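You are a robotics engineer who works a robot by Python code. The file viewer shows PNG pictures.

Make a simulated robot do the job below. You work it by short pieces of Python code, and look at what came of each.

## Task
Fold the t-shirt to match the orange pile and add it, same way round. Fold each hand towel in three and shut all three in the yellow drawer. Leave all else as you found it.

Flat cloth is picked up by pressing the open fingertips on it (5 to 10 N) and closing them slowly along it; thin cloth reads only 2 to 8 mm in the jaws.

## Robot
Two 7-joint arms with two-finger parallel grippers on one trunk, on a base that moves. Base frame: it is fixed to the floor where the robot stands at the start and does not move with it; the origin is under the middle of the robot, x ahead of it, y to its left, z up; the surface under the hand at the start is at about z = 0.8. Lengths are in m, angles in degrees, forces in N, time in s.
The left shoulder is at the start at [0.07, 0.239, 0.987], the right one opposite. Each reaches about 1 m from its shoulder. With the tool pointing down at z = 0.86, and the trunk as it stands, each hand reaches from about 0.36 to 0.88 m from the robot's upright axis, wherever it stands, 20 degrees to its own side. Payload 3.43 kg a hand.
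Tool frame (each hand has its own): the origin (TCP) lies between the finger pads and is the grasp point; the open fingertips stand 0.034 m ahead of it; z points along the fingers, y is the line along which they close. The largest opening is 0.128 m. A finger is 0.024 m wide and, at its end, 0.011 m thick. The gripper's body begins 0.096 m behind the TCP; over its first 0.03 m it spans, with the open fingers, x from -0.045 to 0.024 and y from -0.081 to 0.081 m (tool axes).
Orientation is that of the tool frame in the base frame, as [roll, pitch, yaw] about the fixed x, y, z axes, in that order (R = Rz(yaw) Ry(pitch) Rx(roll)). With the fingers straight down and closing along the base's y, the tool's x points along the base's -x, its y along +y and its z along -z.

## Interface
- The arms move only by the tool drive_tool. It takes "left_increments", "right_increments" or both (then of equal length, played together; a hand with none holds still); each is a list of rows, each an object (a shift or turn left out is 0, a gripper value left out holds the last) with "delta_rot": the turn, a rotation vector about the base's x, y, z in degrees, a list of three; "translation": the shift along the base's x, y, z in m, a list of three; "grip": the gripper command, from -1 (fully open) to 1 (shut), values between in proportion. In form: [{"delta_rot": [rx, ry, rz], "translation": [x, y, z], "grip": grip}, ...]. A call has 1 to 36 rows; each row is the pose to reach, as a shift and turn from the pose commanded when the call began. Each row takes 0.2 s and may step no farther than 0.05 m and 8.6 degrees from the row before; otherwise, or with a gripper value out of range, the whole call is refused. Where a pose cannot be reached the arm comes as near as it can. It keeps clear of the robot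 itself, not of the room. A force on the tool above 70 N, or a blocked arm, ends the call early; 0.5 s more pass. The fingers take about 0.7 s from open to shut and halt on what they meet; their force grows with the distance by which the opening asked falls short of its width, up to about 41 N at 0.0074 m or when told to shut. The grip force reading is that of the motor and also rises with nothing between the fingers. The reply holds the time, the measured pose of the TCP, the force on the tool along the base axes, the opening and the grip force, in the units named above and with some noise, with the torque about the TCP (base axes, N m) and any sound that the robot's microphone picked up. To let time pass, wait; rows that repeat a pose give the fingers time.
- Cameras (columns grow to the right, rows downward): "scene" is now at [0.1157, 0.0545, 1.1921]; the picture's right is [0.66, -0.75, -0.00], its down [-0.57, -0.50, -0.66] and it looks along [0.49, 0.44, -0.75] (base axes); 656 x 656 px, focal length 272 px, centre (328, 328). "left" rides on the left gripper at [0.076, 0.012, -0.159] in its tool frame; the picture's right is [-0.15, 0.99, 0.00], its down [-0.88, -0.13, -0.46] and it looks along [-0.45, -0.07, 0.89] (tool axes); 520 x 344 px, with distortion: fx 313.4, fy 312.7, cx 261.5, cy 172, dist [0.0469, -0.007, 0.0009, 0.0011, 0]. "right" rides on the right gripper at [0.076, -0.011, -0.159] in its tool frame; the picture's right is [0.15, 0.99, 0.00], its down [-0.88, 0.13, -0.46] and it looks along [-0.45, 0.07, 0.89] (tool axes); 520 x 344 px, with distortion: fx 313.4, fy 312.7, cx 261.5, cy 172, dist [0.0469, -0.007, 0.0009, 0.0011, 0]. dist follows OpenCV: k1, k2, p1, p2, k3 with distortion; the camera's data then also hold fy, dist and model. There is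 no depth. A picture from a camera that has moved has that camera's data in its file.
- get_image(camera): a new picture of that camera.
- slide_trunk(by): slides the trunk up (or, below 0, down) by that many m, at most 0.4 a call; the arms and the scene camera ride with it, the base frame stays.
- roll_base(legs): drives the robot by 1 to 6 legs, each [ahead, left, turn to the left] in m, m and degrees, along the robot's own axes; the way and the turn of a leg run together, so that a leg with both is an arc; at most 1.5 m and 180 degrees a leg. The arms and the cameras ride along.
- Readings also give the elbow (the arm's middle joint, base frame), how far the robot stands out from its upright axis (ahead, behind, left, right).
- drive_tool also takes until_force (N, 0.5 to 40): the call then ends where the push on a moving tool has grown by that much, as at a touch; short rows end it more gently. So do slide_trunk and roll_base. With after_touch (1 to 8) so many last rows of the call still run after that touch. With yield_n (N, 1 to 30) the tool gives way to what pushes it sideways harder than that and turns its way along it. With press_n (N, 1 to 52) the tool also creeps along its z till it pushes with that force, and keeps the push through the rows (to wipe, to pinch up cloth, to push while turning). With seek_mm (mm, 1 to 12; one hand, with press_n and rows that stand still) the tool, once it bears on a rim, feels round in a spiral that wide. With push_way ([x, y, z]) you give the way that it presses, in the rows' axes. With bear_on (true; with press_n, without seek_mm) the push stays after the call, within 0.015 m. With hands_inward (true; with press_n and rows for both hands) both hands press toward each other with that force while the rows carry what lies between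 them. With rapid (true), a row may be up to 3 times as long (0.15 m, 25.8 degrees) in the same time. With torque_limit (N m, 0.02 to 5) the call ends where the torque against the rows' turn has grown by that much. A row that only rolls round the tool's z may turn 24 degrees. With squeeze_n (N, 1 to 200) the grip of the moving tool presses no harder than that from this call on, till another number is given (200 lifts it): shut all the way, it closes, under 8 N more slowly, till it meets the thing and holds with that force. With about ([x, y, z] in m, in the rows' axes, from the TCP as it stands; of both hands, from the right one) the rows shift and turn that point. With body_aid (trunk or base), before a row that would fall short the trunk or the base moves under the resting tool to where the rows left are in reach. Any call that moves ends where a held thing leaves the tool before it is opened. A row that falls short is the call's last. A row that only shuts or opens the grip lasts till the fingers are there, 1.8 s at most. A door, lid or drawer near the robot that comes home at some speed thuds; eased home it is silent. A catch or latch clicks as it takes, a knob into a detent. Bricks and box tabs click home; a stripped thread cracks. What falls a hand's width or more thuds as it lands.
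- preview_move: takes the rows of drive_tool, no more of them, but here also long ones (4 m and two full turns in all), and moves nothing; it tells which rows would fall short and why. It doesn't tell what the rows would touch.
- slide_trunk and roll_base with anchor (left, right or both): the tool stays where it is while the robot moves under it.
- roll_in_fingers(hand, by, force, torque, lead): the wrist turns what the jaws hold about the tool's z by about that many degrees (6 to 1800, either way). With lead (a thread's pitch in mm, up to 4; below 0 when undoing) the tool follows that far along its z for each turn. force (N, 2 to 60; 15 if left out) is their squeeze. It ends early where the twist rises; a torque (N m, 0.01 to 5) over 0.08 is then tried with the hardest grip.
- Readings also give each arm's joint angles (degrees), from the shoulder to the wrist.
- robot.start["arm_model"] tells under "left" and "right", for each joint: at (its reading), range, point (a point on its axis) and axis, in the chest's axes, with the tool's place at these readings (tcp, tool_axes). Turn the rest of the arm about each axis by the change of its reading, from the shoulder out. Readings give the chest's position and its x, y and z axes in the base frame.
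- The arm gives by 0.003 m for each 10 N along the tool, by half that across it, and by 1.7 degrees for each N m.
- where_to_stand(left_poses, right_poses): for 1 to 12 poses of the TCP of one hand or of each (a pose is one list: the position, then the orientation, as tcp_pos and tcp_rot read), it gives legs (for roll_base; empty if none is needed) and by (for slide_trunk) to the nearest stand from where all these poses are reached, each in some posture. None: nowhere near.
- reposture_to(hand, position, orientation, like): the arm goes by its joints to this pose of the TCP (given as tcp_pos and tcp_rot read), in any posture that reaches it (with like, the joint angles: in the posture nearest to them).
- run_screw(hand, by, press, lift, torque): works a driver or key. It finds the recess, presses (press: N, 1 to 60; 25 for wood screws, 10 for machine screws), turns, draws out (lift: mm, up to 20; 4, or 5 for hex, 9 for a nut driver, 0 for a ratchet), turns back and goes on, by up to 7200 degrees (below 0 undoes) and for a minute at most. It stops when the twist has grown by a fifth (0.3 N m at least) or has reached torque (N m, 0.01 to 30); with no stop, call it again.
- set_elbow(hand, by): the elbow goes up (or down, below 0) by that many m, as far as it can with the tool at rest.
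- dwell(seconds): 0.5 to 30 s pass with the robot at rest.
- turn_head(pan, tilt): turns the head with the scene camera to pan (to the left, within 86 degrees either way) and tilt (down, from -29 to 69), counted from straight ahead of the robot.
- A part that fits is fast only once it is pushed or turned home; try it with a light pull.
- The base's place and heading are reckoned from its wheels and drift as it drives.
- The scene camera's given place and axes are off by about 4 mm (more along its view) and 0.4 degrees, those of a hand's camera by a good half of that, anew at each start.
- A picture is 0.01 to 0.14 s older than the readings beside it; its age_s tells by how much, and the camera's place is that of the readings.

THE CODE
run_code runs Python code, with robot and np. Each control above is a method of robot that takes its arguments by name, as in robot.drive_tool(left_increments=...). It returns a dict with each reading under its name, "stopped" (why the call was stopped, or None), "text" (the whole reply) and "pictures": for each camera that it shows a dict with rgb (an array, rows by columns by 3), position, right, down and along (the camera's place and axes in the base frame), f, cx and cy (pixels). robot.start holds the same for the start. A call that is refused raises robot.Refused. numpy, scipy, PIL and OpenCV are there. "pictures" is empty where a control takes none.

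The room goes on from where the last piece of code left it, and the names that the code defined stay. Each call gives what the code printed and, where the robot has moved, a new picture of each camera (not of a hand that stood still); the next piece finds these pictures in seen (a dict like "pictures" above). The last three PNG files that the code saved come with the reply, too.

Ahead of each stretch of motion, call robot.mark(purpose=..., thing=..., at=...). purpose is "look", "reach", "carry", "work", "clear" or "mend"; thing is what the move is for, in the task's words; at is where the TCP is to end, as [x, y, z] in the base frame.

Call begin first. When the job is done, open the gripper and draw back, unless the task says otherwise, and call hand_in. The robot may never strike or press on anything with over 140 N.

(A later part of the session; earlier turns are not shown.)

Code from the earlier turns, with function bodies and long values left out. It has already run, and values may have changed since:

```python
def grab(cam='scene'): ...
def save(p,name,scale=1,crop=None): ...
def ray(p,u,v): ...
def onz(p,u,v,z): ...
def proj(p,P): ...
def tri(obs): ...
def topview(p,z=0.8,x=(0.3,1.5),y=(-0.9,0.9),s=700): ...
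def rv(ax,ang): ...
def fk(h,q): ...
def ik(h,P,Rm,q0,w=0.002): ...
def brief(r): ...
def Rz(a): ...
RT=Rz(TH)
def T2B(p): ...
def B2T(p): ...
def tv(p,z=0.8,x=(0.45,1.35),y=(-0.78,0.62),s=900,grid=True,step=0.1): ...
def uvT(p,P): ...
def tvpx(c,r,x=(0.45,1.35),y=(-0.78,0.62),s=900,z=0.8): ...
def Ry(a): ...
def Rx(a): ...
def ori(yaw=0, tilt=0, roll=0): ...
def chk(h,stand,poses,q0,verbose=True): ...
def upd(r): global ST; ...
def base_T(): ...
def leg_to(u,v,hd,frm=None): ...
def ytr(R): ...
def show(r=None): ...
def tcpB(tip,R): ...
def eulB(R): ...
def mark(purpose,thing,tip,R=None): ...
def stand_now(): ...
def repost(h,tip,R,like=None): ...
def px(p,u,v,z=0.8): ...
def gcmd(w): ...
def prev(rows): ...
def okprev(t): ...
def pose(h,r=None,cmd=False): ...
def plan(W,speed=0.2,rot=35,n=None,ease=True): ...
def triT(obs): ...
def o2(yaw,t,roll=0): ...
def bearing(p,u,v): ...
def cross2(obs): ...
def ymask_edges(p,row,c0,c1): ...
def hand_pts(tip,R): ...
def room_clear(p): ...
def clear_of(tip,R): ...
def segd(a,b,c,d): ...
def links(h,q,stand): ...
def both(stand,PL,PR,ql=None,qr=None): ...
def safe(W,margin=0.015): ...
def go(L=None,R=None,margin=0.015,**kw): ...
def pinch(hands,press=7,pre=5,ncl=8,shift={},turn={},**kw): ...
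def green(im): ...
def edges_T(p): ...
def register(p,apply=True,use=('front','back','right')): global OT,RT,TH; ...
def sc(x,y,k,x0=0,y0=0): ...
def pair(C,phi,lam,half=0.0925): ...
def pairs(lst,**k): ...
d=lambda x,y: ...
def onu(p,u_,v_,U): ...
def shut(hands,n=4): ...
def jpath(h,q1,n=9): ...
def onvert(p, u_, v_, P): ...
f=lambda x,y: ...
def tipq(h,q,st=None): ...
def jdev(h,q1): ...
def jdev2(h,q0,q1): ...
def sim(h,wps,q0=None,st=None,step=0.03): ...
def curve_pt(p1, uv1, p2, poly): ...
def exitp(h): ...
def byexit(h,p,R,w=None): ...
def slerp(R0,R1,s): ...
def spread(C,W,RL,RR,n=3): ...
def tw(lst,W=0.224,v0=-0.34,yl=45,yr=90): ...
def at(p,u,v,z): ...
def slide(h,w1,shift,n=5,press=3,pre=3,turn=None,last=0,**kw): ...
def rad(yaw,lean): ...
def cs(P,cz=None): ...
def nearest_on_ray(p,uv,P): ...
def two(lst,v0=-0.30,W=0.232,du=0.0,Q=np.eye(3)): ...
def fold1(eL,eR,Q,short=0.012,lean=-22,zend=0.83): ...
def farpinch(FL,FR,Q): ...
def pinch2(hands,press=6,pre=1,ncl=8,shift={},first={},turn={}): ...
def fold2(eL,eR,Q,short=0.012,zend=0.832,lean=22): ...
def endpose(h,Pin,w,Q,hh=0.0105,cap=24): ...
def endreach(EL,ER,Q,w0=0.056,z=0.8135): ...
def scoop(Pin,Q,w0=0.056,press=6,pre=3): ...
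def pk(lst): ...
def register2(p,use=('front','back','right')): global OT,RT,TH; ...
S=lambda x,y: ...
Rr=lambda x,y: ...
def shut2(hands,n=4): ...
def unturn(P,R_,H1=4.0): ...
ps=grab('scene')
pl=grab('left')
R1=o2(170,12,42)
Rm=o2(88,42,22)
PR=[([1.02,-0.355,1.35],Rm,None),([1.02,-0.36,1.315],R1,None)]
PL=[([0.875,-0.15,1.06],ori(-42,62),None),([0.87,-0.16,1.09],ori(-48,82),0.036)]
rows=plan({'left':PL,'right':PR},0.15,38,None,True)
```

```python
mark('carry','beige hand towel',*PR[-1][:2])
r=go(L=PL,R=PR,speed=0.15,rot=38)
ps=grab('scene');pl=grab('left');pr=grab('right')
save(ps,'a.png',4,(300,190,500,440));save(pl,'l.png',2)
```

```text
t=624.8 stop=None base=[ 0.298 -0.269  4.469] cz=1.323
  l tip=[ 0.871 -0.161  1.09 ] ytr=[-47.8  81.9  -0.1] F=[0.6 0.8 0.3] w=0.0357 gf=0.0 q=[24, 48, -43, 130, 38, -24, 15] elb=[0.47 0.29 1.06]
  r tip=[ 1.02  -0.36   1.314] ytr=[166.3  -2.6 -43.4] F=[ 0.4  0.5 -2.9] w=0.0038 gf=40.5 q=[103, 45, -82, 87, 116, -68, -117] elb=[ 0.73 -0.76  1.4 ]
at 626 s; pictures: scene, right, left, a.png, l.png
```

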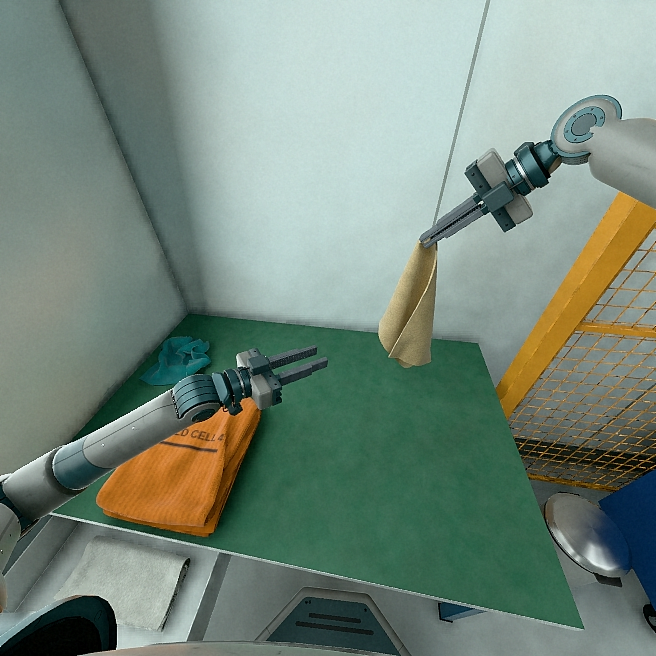

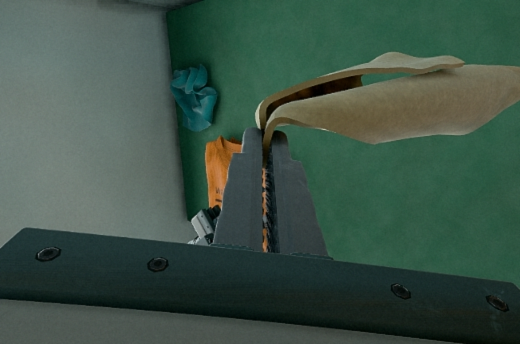

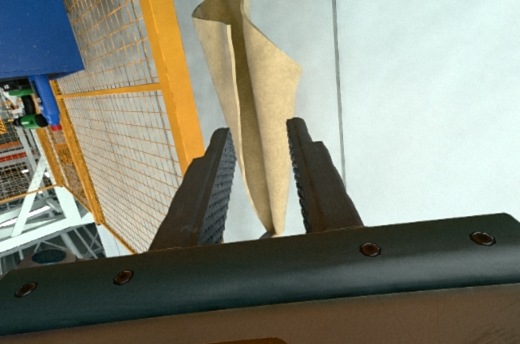

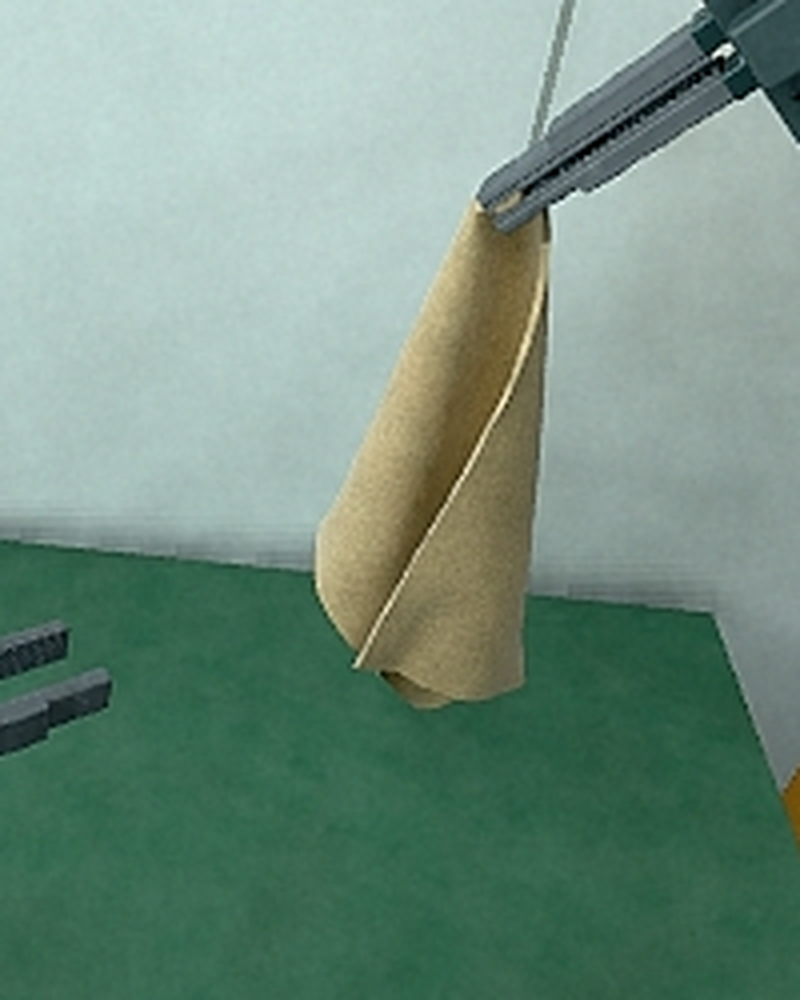

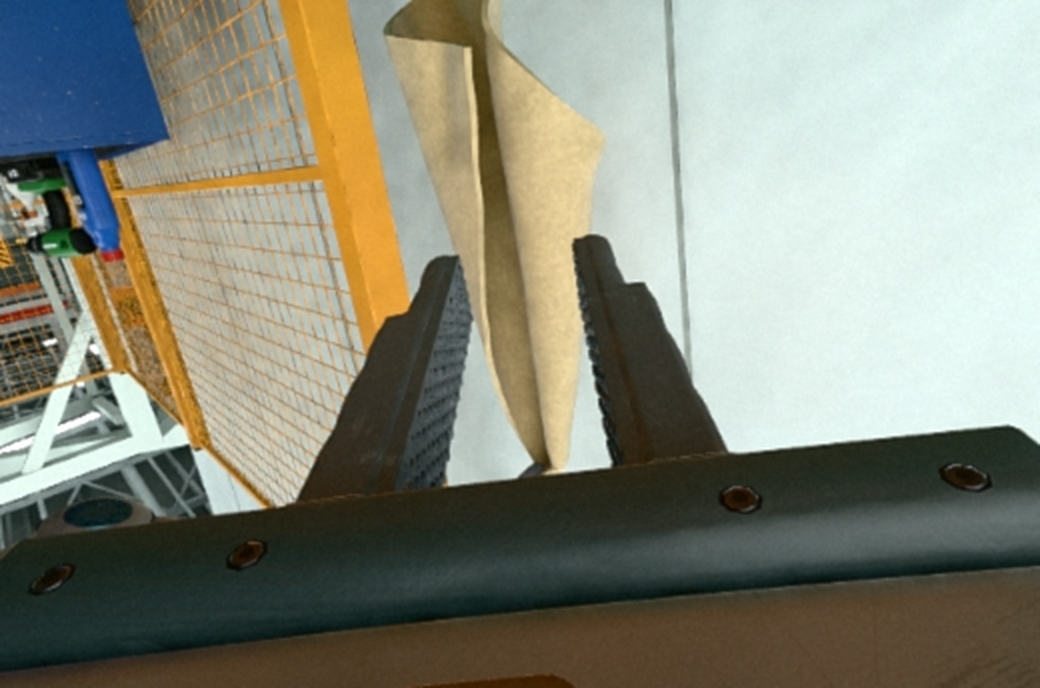

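```python
S=lambda x,y: sc(x,y,4,300,190)
t=pose('right')[0]
A=triT([(ps,*S(357,667)),(pl,*sc(468,47,2))]);print('front',A,np.linalg.norm(A[0]-t))
B=triT([(ps,*S(320,535)),(pl,*sc(604,140,2))]);print('left bend',B,np.linalg.norm(B[0]-t),uvT(pr,B[0]),uvT(pr,A[0]))
Cc=triT([(ps,*S(524,685)),(pl,*sc(386,35,2))]);print('right lobe',Cc,uvT(pr,Cc[0]))
o,dd=ray(pr,464,62);o=B2T(o);dd=dd@RT;dd/=np.linalg.norm(dd)
for s in np.arange(0.25,0.6,0.03):
    X=o+dd*s;print(np.round(X,3),round(np.linalg.norm(X-t),3),np.round((uvT(ps,X)-[300,190])*4),np.round(uvT(pl,X)*2))
save(pr,'r.png',4,(240,30,520,190))
```

```text
front (array([ 0.9928, -0.3332,  0.9894]), [array([-0.1, -0.3]), array([-0.6, -0.4])]) 0.3269873127957875
left bend (array([ 1.0606, -0.2974,  1.0519]), [array([-0.6, -0.9]), array([-2.1, -1.3])]) 0.2725768139467829 [357.8985  79.5508] [398.3639 126.4968]
right lobe (array([ 1.0165, -0.4566,  0.9621]), [array([0.3, 1. ]), array([1.8, 1.1])]) [513.9395 110.0565]
[ 1.066 -0.45   1.221] 0.138 [607. 331.] [499. 342.]
[ 1.067 -0.444  1.191] 0.156 [583. 372.] [499. 312.]
[ 1.068 -0.438  1.162] 0.178 [560. 410.] [499. 281.]
[ 1.07  -0.432  1.132] 0.202 [538. 446.] [499. 248.]
[ 1.071 -0.426  1.103] 0.227 [518. 480.] [500. 213.]
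[ 1.072 -0.42   1.074] 0.253 [499. 512.] [500. 177.]
[ 1.073 -0.414  1.044] 0.28 [480. 543.] [500. 138.]
[ 1.075 -0.408  1.015] 0.308 [463. 572.] [500.  97.]
[ 1.076 -0.402  0.986] 0.336 [447. 599.] [500.  54.]
[ 1.077 -0.396  0.956] 0.364 [431. 625.] [500.   8.]
[ 1.079 -0.391  0.927] 0.393 [416. 650.] [501. -42.]
[ 1.08  -0.385  0.898] 0.422 [402. 674.] [501. -94.]
at 626 s; pictures: r.png
```

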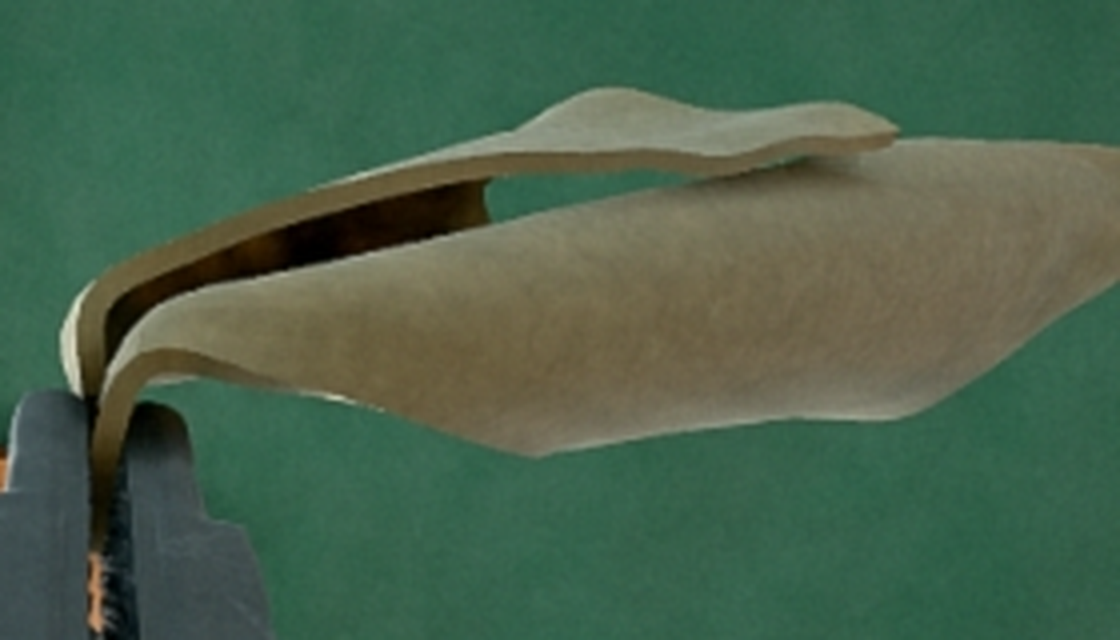

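```python
poly=[S(*a) for a in [(357,667),(385,672),(410,682),(440,696),(480,700),(510,694),(524,685)]]
for a in [(468,47),(455,44),(440,42),(420,40),(400,38)]: print(curve_pt(pl,sc(*a,2),ps,poly))
poly=[S(*a) for a in [(357,667),(385,615),(420,555),(460,480),(500,410)]]
for a in [(470,70),(471,110),(478,170),(483,230)]: print('long',curve_pt(pl,sc(*a,2),ps,poly))
save(pl,'l.png',7,(180,0,300,100));save(ps,'a.png',12,(372,310,440,375))
```

```text
(array([ 0.9935, -0.3331,  0.9899]), np.float64(0.55))
(array([ 0.9942, -0.3464,  0.9859]), np.float64(0.03))
(array([ 0.9943, -0.3619,  0.982 ]), np.float64(0.02))
(array([ 0.9913, -0.3791,  0.9776]), np.float64(0.05))
(array([ 0.9898, -0.3996,  0.9726]), np.float64(0.05))
long (array([ 0.9956, -0.3375,  1.0018]), np.float64(0.1))
long (array([ 0.9951, -0.3423,  1.024 ]), np.float64(0.08))
long (array([ 1.0008, -0.3528,  1.0606]), np.float64(0.01))
long (array([ 1.0048, -0.3638,  1.1015]), np.float64(0.04))
at 626 s; pictures: l.png, a.png
```

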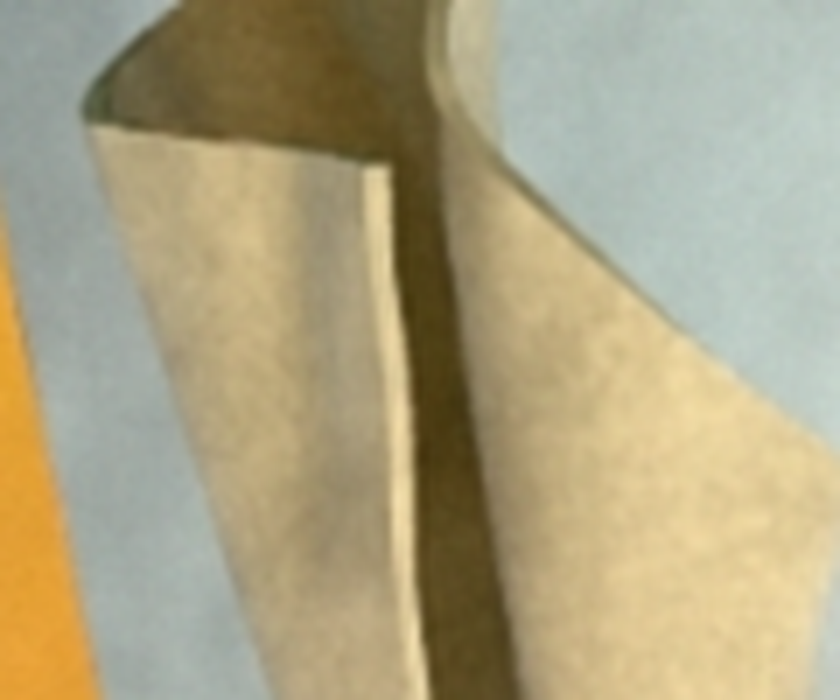

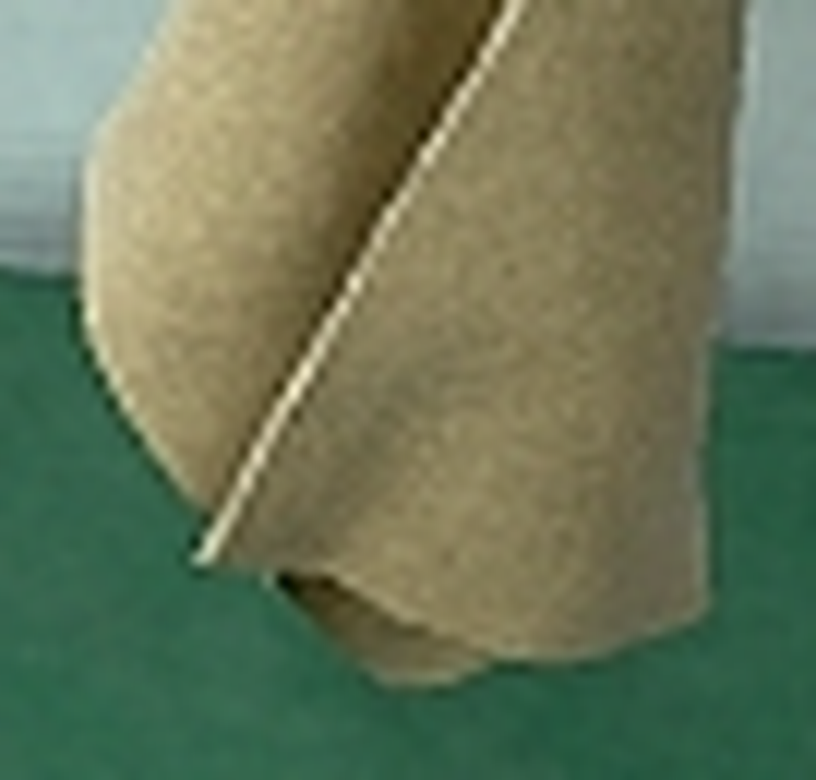

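```python
RL=ori(-74,75);g=np.array([0.995,-0.359,1.002]);pre=g-0.05*RL[:,2]+np.array([0.006,0,0])
PL=[([0.95,-0.24,1.045],ori(-64,78),0.03),(pre,RL,0.03)]
sim('left',PL+[(g,RL)])
mark('reach','beige hand towel',g,RL)
r=go(L=PL,speed=0.12)
ps=grab('scene');pl=grab('left')
save(ps,'a.png',8,(330,290,445,390));save(pl,'l.png',3,(130,0,400,250))
```

```text
l [ 0.95 -0.24  1.04] [ 48  39 -64 102 100 -21 -42] err 0.000 elb [0.6  0.24 1.1 ] max v 0.29
   l [ 0.99 -0.31  1.01] [ 50  24 -60  83 110 -36 -60] err 0.000 elb [0.65 0.15 1.08] max v 0.21
   l [ 1.   -0.36  1.  ] [ 50  19 -62  79 108 -34 -60] err 0.000 elb [0.67 0.11 1.07] max v 0.13
t=629.5 stop=None base=[ 0.298 -0.269  4.469] cz=1.323
  l tip=[ 0.988 -0.313  1.015] ytr=[-74.2  75.    0.3] F=[0.3 1.1 0. ] w=0.0296 gf=0.0 q=[88, 23, -127, 86, 56, 27, 28] elb=[0.74 0.15 1.29]
  r tip=[ 1.021 -0.361  1.314] ytr=[166.3  -2.6 -43.4] F=[-0.1  0.1 -3.2] w=0.0038 gf=41.2 q=[103, 45, -82, 87, 116, -68, -117] elb=[ 0.72 -0.76  1.4 ]
at 630 s; pictures: scene, left, a.png, l.png
```

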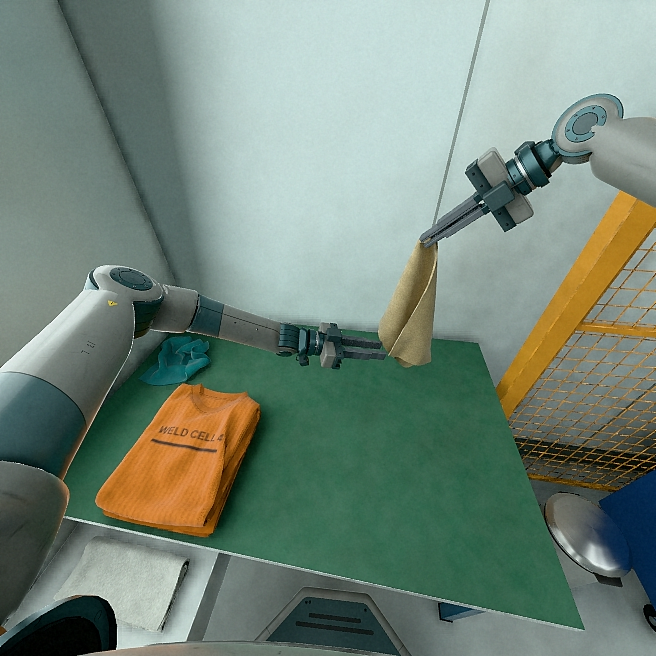

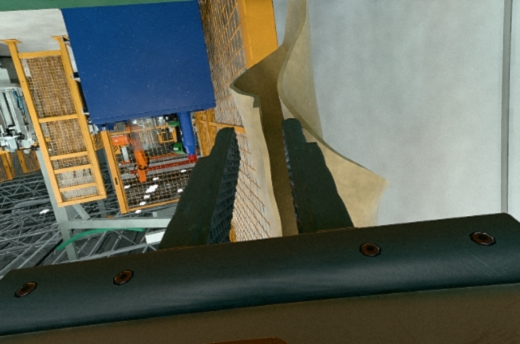

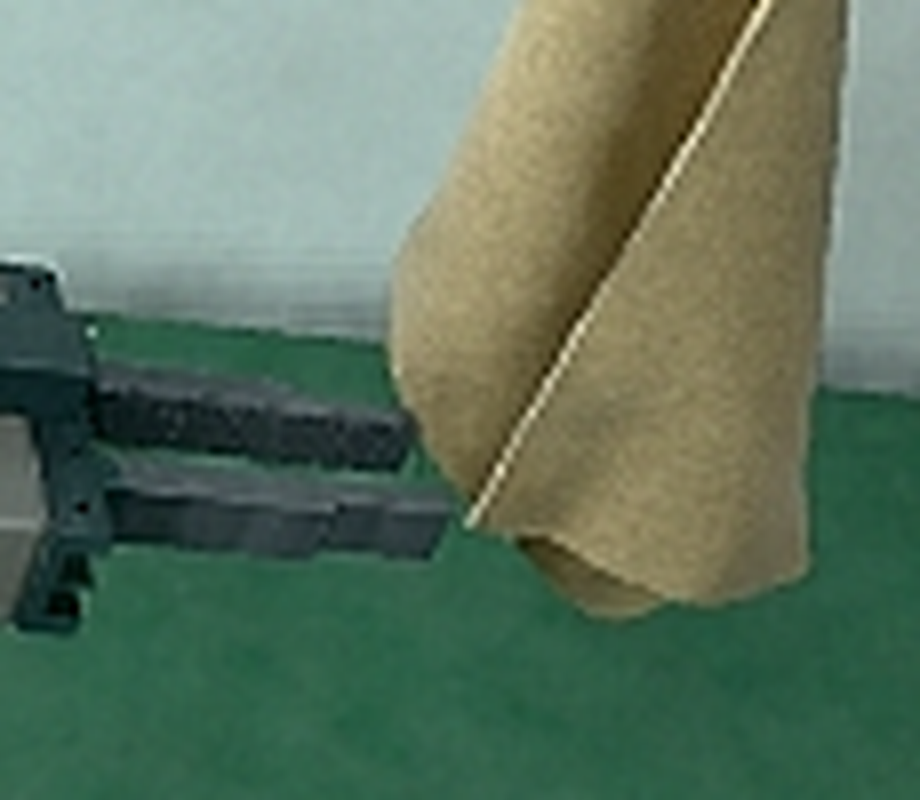

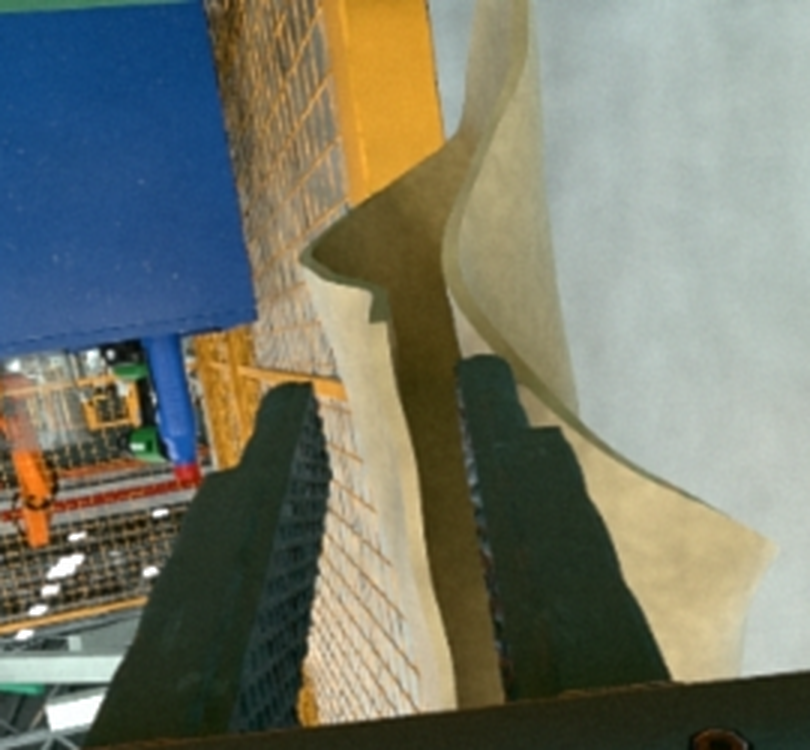

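```python
X=triT([(ps,*sc(470,526,8,330,290)),(pl,*sc(378,322,3,130,0))]);t,R_=pose('left');loc=R_.T@(X[0]-t);print(X,np.round(loc,4))
g=t+R_@np.array([loc[0]-0.018,loc[1]-0.002,loc[2]+0.023])
r=go(L=[(g,R_,None)],speed=0.05,quiet=True)
r=shut(['left'])
pl=grab('left');save(pl,'l.png',3,(130,0,400,250))
a,b=pose('left'),pose('right')
RLs=o2(0,0,-62);RRs=o2(95,20,25)
PL=[([0.84,-0.40,1.04],slerp(a[1],RLs,0.5),None),([0.71,-0.425,1.11],RLs,None)]
PR=[([1.03,-0.39,1.23],slerp(b[1],RRs,0.5),None),([1.03,-0.425,1.10],RRs,None)]
L2=[([0.71,-0.41,1.05],o2(0,0,-58)),([0.71,-0.30,0.95],o2(0,0,-50)),([0.71,-0.175,0.825],o2(0,0,-40))]
R2=[([1.03,-0.41,1.04],o2(85,20,20)),([1.03,-0.30,0.94],o2(65,15,10)),([1.03,-0.19,0.825],o2(50,10,5))]
sim('left',PL+L2);sim('right',PR+R2)
print([round(float(np.linalg.norm(np.array(x[0])-np.array(y[0]))),3) for x,y in zip([a]+PL,[b]+PR)])
```

```text
(array([ 0.9924, -0.3323,  0.9909]), [array([0. , 0.4]), array([1.3, 0.9])]) [ 0.0178 -0.0007  0.0252]
t=633.8 stop=None base=[ 0.298 -0.269  4.469] cz=1.323
  l tip=[ 0.997 -0.358  1.002] ytr=[-74.2  75.1   0.1] F=[-0.2  1.2  0.1] w=0.0029 gf=41.0 q=[86, 18, -125, 81, 56, 25, 28] elb=[0.75 0.11 1.27]
  r tip=[ 1.021 -0.361  1.314] ytr=[166.3  -2.6 -43.4] F=[-0.1  0.1 -3.1] w=0.0038 gf=40.9 q=[103, 45, -82, 87, 116, -68, -117] elb=[ 0.72 -0.76  1.4 ]
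   l [ 0.84 -0.4   1.04] [ 73  27 -96 110  65 -18  50] err 0.000 elb [0.71 0.17 1.2 ] max v 0.17
   l [ 0.71 -0.42  1.11] [ 68  24 -81 127  66 -40  98] err 0.000 elb [0.71 0.15 1.18] max v 0.17
   l [ 0.71 -0.41  1.05] [ 65  25 -85 125  64 -40  95] err 0.000 elb [0.7  0.16 1.16] max v 0.16
   l [ 0.71 -0.3   0.95] [ 63  38 -93 125  70 -37  79] err 0.000 elb [0.64 0.24 1.16] max v 0.24
   l [ 0.71 -0.18  0.82] [  60   47 -102  116   76  -34   59] err 0.000 elb [0.59 0.29 1.16] max v 0.29
   r [ 1.03 -0.39  1.23] [102  48 -91  94 105 -59 -78] err 0.000 elb [ 0.71 -0.78  1.39] max v -0.76
   r [ 1.03 -0.42  1.1 ] [  98   49 -101   98   92  -53  -37] err 0.000 elb [ 0.71 -0.78  1.36] max v -0.78
   r [ 1.03 -0.41  1.04] [  94   45 -104   98   84  -52  -21] err 0.000 elb [ 0.73 -0.76  1.34] max v -0.76
   r [ 1.03 -0.3   0.94] [  88   25 -107   85   78  -57    6] err 0.000 elb [ 0.79 -0.62  1.3 ] max v -0.62
   r [ 1.03 -0.19  0.82] [  76    3 -107   56   81  -59   13] err 0.000 elb [ 0.8  -0.47  1.22] max v -0.47
[0.313, 0.269, 0.32]
at 635 s; pictures: scene, left, l.png
```

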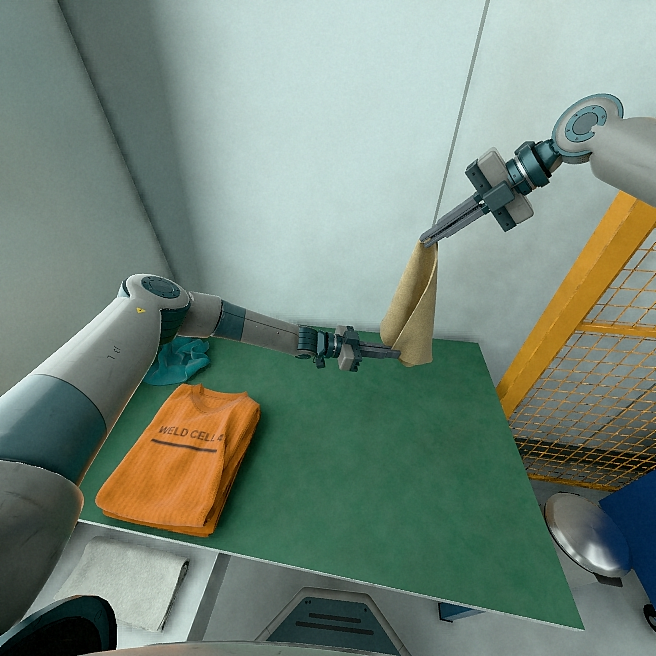

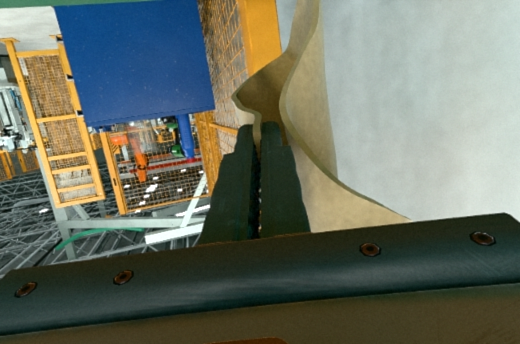

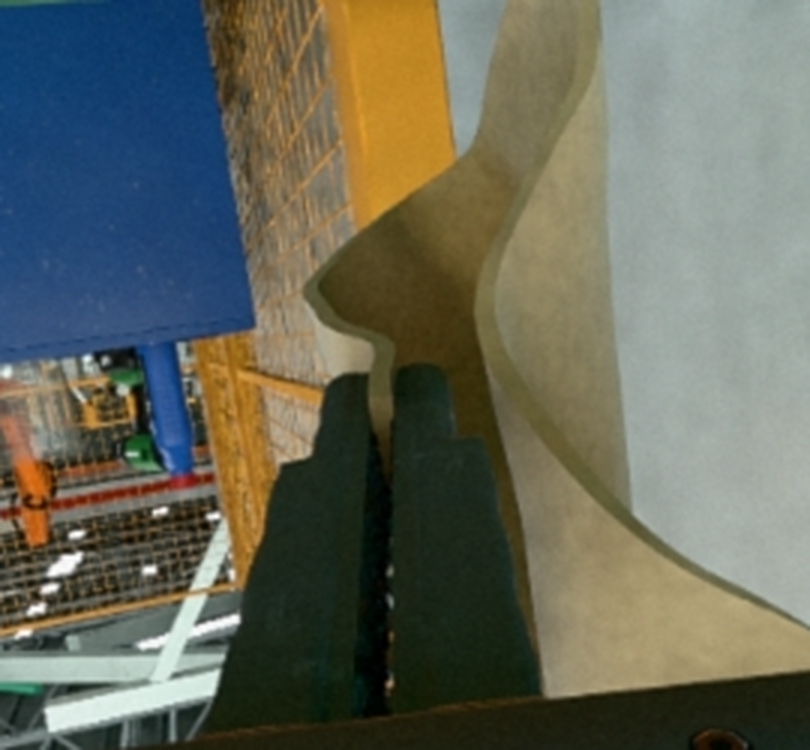

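```python
RRs=o2(55,10,45)
PL=[([0.83,-0.40,1.09],slerp(a[1],RLs,0.5),None),([0.71,-0.425,1.115],RLs,None)]
PR=[([1.03,-0.39,1.24],slerp(b[1],RRs,0.5),None),([1.03,-0.425,1.10],RRs,None)]
sim('right',PR)
mark('carry','beige hand towel',*PR[-1][:2])
r=go(L=PL,R=PR,speed=0.15,rot=38)
ps=grab('scene');pl=grab('left');pr=grab('right')
save(ps,'a.png',4,(330,260,560,490));save(pl,'l.png',1.5);save(pr,'r.png',1.5)
```

```text
r [ 1.03 -0.39  1.24] [100  47 -90  84 122 -62 -71] err 0.000 elb [ 0.71 -0.77  1.38] max v -0.76
   r [ 1.03 -0.42  1.1 ] [  93   51 -100   85  128  -49  -29] err 0.000 elb [ 0.7  -0.79  1.33] max v -0.77
t=640.7 stop=None base=[ 0.298 -0.269  4.469] cz=1.323
  l tip=[ 0.71  -0.425  1.115] ytr=[ -0.    0.2 -62. ] F=[ 0.6  0.8 -0.5] w=0.0029 gf=41.0 q=[64, 23, -76, 129, 65, -45, 99] elb=[0.71 0.14 1.16]
  r tip=[ 1.03  -0.424  1.099] ytr=[58.2 43.  17.5] F=[ 0.3  0.3 -2.4] w=0.0038 gf=41.3 q=[94, 52, -101, 88, 128, -48, -28] elb=[ 0.7  -0.8   1.34]
at 643 s; pictures: scene, right, left, a.png, l.png, r.png
```

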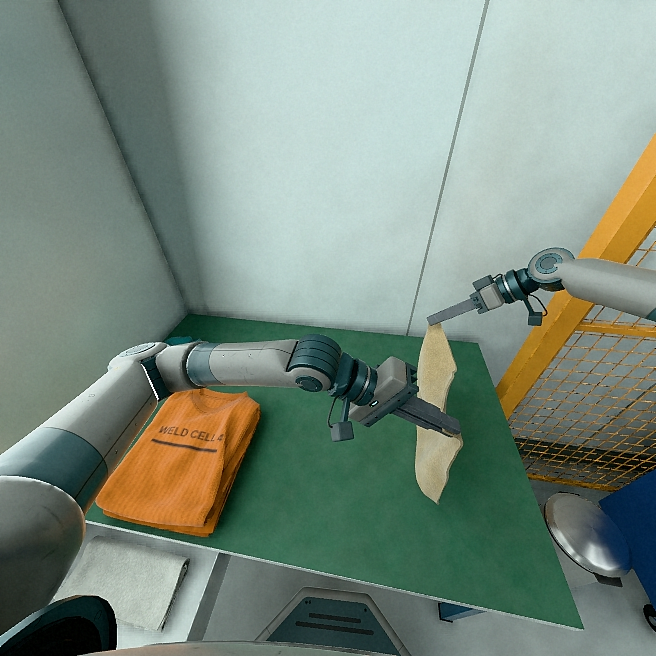

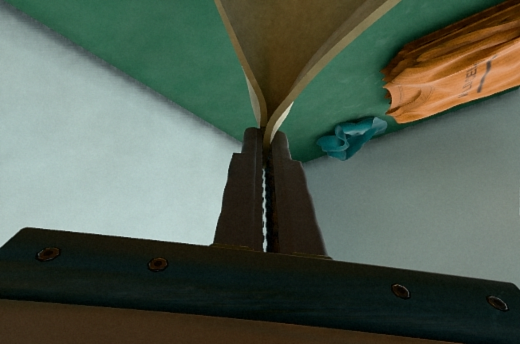

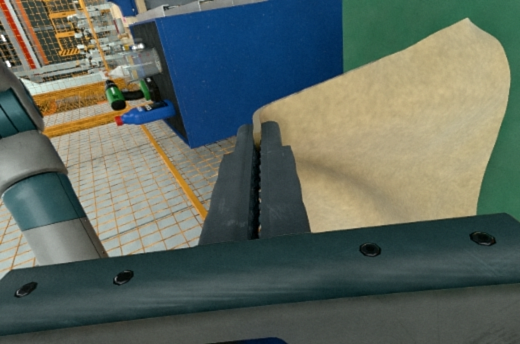

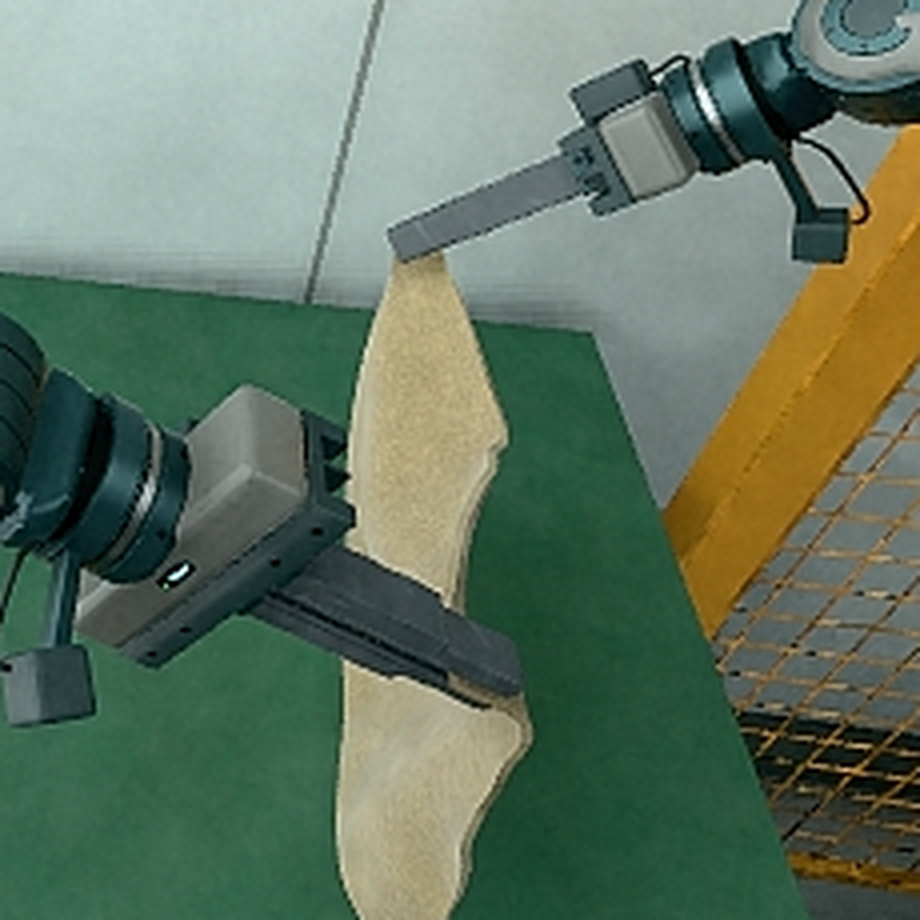

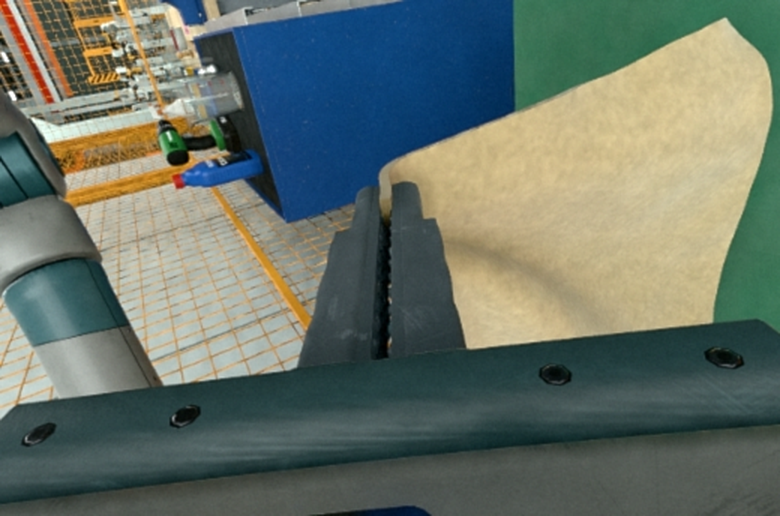

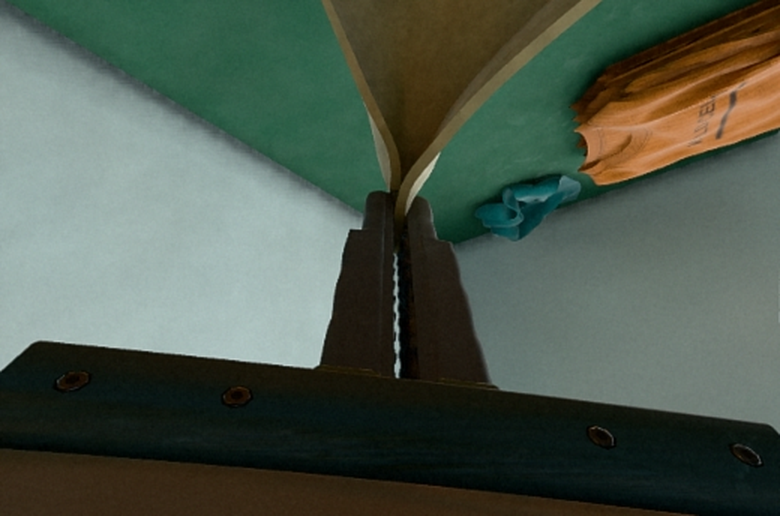

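```python
save(ps,'b.png',8,(400,440,480,520))
print(triT([(ps,437.5,503),(pl,*sc(725,18,1.5))]))
L2=[([0.685,-0.425,1.065],o2(0,0,-58),None),([0.68,-0.36,1.0],o2(0,0,-54),None),([0.678,-0.26,0.905],o2(0,0,-47),None),([0.676,-0.165,0.826],o2(0,0,-40),None)]
R2=[([1.021,-0.425,1.05],o2(52,10,38),None),([1.016,-0.365,0.985],o2(50,10,28),None),([1.014,-0.27,0.895],o2(47,10,14),None),([1.012,-0.182,0.822],o2(45,10,2),None)]
sim('left',L2);sim('right',R2)
mark('carry','beige hand towel',*R2[-1][:2])
r=go(L=L2,R=R2,speed=0.12)
ps=grab('scene');pl=grab('left');pr=grab('right')
save(tv(ps,0.803,(0.55,1.15),(-0.58,-0.02),1400,step=0.05),'a.png');save(pl,'l.png',1.5);save(pr,'r.png',1.5)
```

```text
(array([ 0.6718, -0.4442,  0.8811]), [array([-2.5,  3.3]), array([-9.8,  8.5])])
   l [ 0.68 -0.42  1.06] [ 61  22 -80 129  60 -48  99] err 0.000 elb [0.69 0.13 1.13] max v 0.14
   l [ 0.68 -0.36  1.  ] [ 58  31 -84 130  61 -44  91] err 0.000 elb [0.66 0.19 1.13] max v 0.19
   l [ 0.68 -0.26  0.9 ] [ 56  43 -92 127  65 -39  76] err 0.000 elb [0.6  0.26 1.14] max v 0.26
   l [ 0.68 -0.16  0.83] [ 54  51 -98 121  70 -36  61] err 0.000 elb [0.56 0.3  1.15] max v 0.30
   r [ 1.02 -0.42  1.05] [  94   49 -107   88  121  -46  -21] err 0.000 elb [ 0.71 -0.78  1.34] max v -0.78
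   r [ 1.02 -0.36  0.98] [  96   38 -116   89  108  -40   -3] err 0.000 elb [ 0.75 -0.72  1.34] max v -0.72
   r [ 1.01 -0.27  0.9 ] [  93   17 -125   80   97  -40   19] err 0.000 elb [ 0.81 -0.57  1.33] max v -0.57
   r [ 1.01 -0.18  0.82] [  85   -3 -128   58   97  -50   23] err 0.000 elb [ 0.8  -0.43  1.27] max v -0.43
t=647.8 stop=None base=[ 0.298 -0.269  4.469] cz=1.323
  l tip=[ 0.676 -0.165  0.826] ytr=[  0.   -0.3 -40.1] F=[ 0.   0.5 -0.6] w=0.0029 gf=41.7 q=[54, 51, -98, 122, 68, -36, 63] elb=[0.56 0.3  1.15]
  r tip=[ 1.012 -0.181  0.822] ytr=[44.   8.7 -5.5] F=[-0.2  0.4 -0.9] w=0.0038 gf=40.9 q=[85, -1, -125, 62, 93, -51, 26] elb=[ 0.81 -0.44  1.27]
at 648 s; pictures: scene, right, left, a.png, l.png, r.png
```

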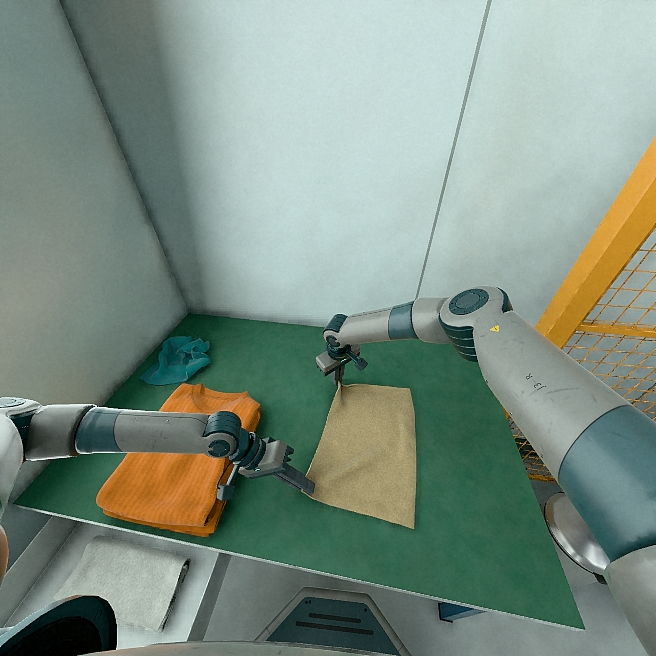

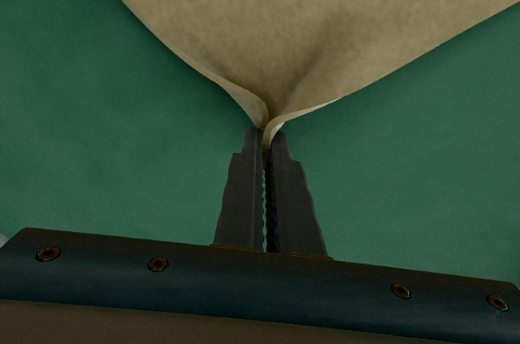

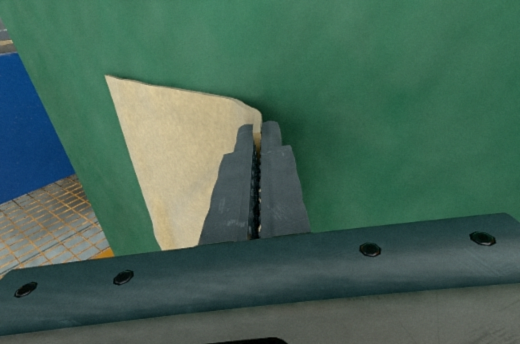

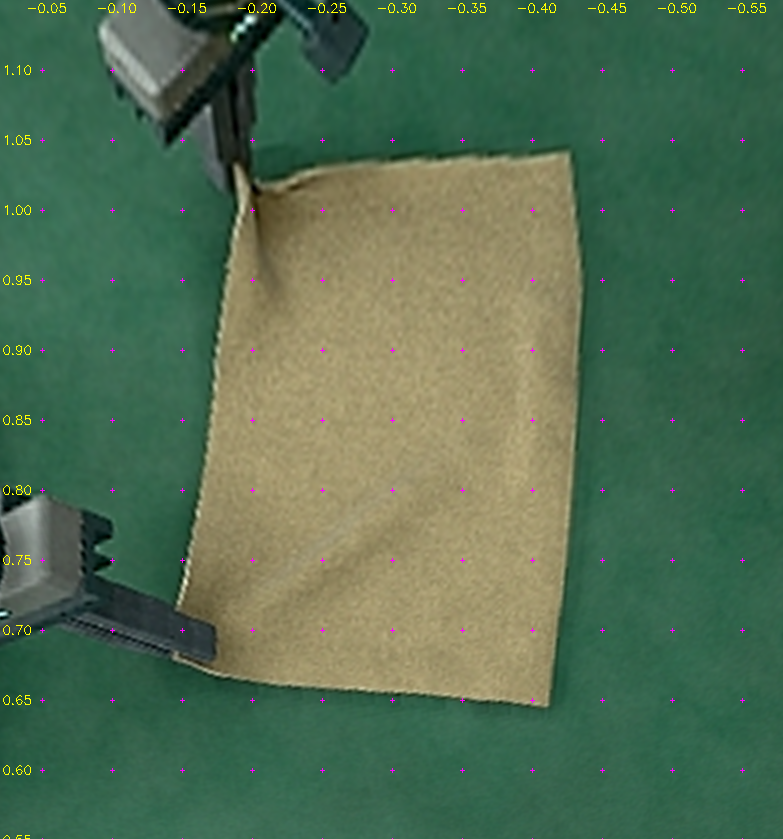

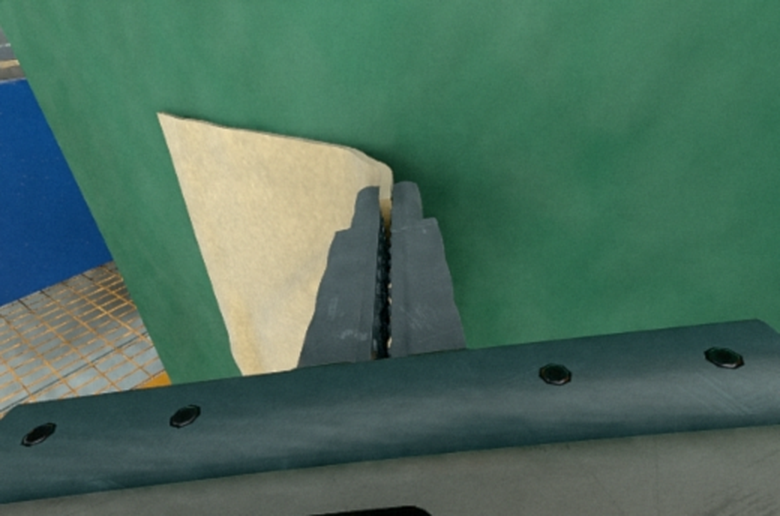

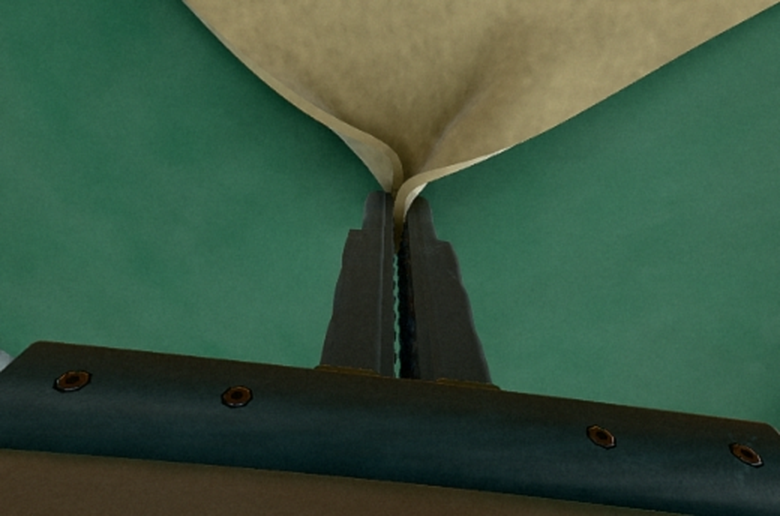

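```python
Qn=Rz(np.radians(-3))
PL=[([0.676,-0.161,0.816],o2(0,0,-40),None),([0.676,-0.160,0.816],o2(0,0,-40),0.02),([0.676,-0.128,0.84],o2(0,0,-38),0.024),([0.678,-0.135,0.875],o2(-45,2,-20),0.046),([0.68,-0.16,0.86],Qn@o2(-90,4),0.048)]
PR=[([1.019,-0.174,0.812],o2(45,10,2),None),([1.02,-0.173,0.812],o2(45,10,2),0.05),([1.028,-0.168,0.85],o2(48,10,2),0.055),([0.86,-0.33,0.89],o2(70,7,1),0.05),([0.667,-0.392,0.86],Qn@o2(90,4),0.048)]
sim('left',PL+[([0.68,-0.16,0.805],Qn@o2(-90,4))]);sim('right',PR+[([0.667,-0.392,0.805],Qn@o2(90,4))])
mark('clear','beige hand towel',*PR[2][:2])
r=go(L=PL[:3],R=PR[:3],speed=[0.04,0.04,0.08],quiet=True)
mark('reach','beige hand towel',*PR[-1][:2])
r=go(L=PL[3:],R=PR[3:],speed=0.18,rot=38)
ps=grab('scene');pl=grab('left');pr=grab('right')
save(tv(ps,0.803,(0.55,1.15),(-0.58,-0.02),1400,step=0.05),'a.png');save(tv(pl,0.803,(0.6,0.9),(-0.38,-0.08),2200,step=0.05),'l.png');save(tv(pr,0.803,(0.6,0.9),(-0.48,-0.18),2200,step=0.05),'r.png')
```

```text
l [ 0.68 -0.16  0.82] [ 54  51 -99 120  71 -35  60] err 0.000 elb [0.56 0.3  1.15] max v 0.30
   l [ 0.68 -0.16  0.82] [ 54  51 -99 120  71 -35  60] err 0.000 elb [0.56 0.3  1.15] max v 0.30
   l [ 0.68 -0.13  0.84] [ 57  55 -99 123  74 -37  58] err 0.000 elb [0.54 0.32 1.18] max v 0.32
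   l [ 0.68 -0.14  0.88] [  70   46 -104  132   59  -59   42] err 0.000 elb [0.62 0.28 1.21] max v 0.32
   l [ 0.68 -0.16  0.86] [  80   24 -116  130   59  -75   15] err 0.000 elb [0.73 0.15 1.24] max v 0.27
   l [ 0.68 -0.16  0.8 ] [  74   24 -119  124   53  -72   14] err 0.000 elb [0.72 0.15 1.2 ] max v 0.15
   r [ 1.02 -0.17  0.81] [  82   -3 -124   53   95  -52   20] err 0.000 elb [ 0.8  -0.42  1.25] max v -0.42
   r [ 1.02 -0.17  0.81] [  82   -4 -124   53   95  -52   20] err 0.000 elb [ 0.8  -0.42  1.25] max v -0.42
   r [ 1.03 -0.17  0.85] [  85   -3 -123   54   97  -55   16] err 0.000 elb [ 0.8  -0.42  1.27] max v -0.42
   r [ 0.86 -0.33  0.89] [ 100   20 -132  109   78  -50   27] err 0.000 elb [ 0.8  -0.59  1.37] max v -0.45
   r [ 0.67 -0.39  0.86] [  94   24 -138  138   50  -60   43] err 0.000 elb [ 0.8  -0.62  1.33] max v -0.60
   r [ 0.67 -0.39  0.8 ] [  87   23 -140  132   45  -59   43] err 0.000 elb [ 0.79 -0.62  1.28] max v -0.62
t=654.6 stop=None base=[ 0.298 -0.269  4.469] cz=1.323
  l tip=[ 0.68  -0.161  0.86 ] ytr=[-93.   -0.1   3.7] F=[ 0.  -0.4  0.5] w=0.0458 gf=0.0 q=[79, 24, -116, 131, 58, -76, 16] elb=[0.73 0.15 1.24]
  r tip=[ 0.668 -0.393  0.861] ytr=[87.1  0.2 -4. ] F=[-0.2 -0.1 -0.4] w=0.0478 gf=0.1 q=[84, 31, -126, 139, 52, -72, 34] elb=[ 0.78 -0.67  1.26]
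at 655 s; pictures: scene, right, left, a.png, l.png, r.png
```

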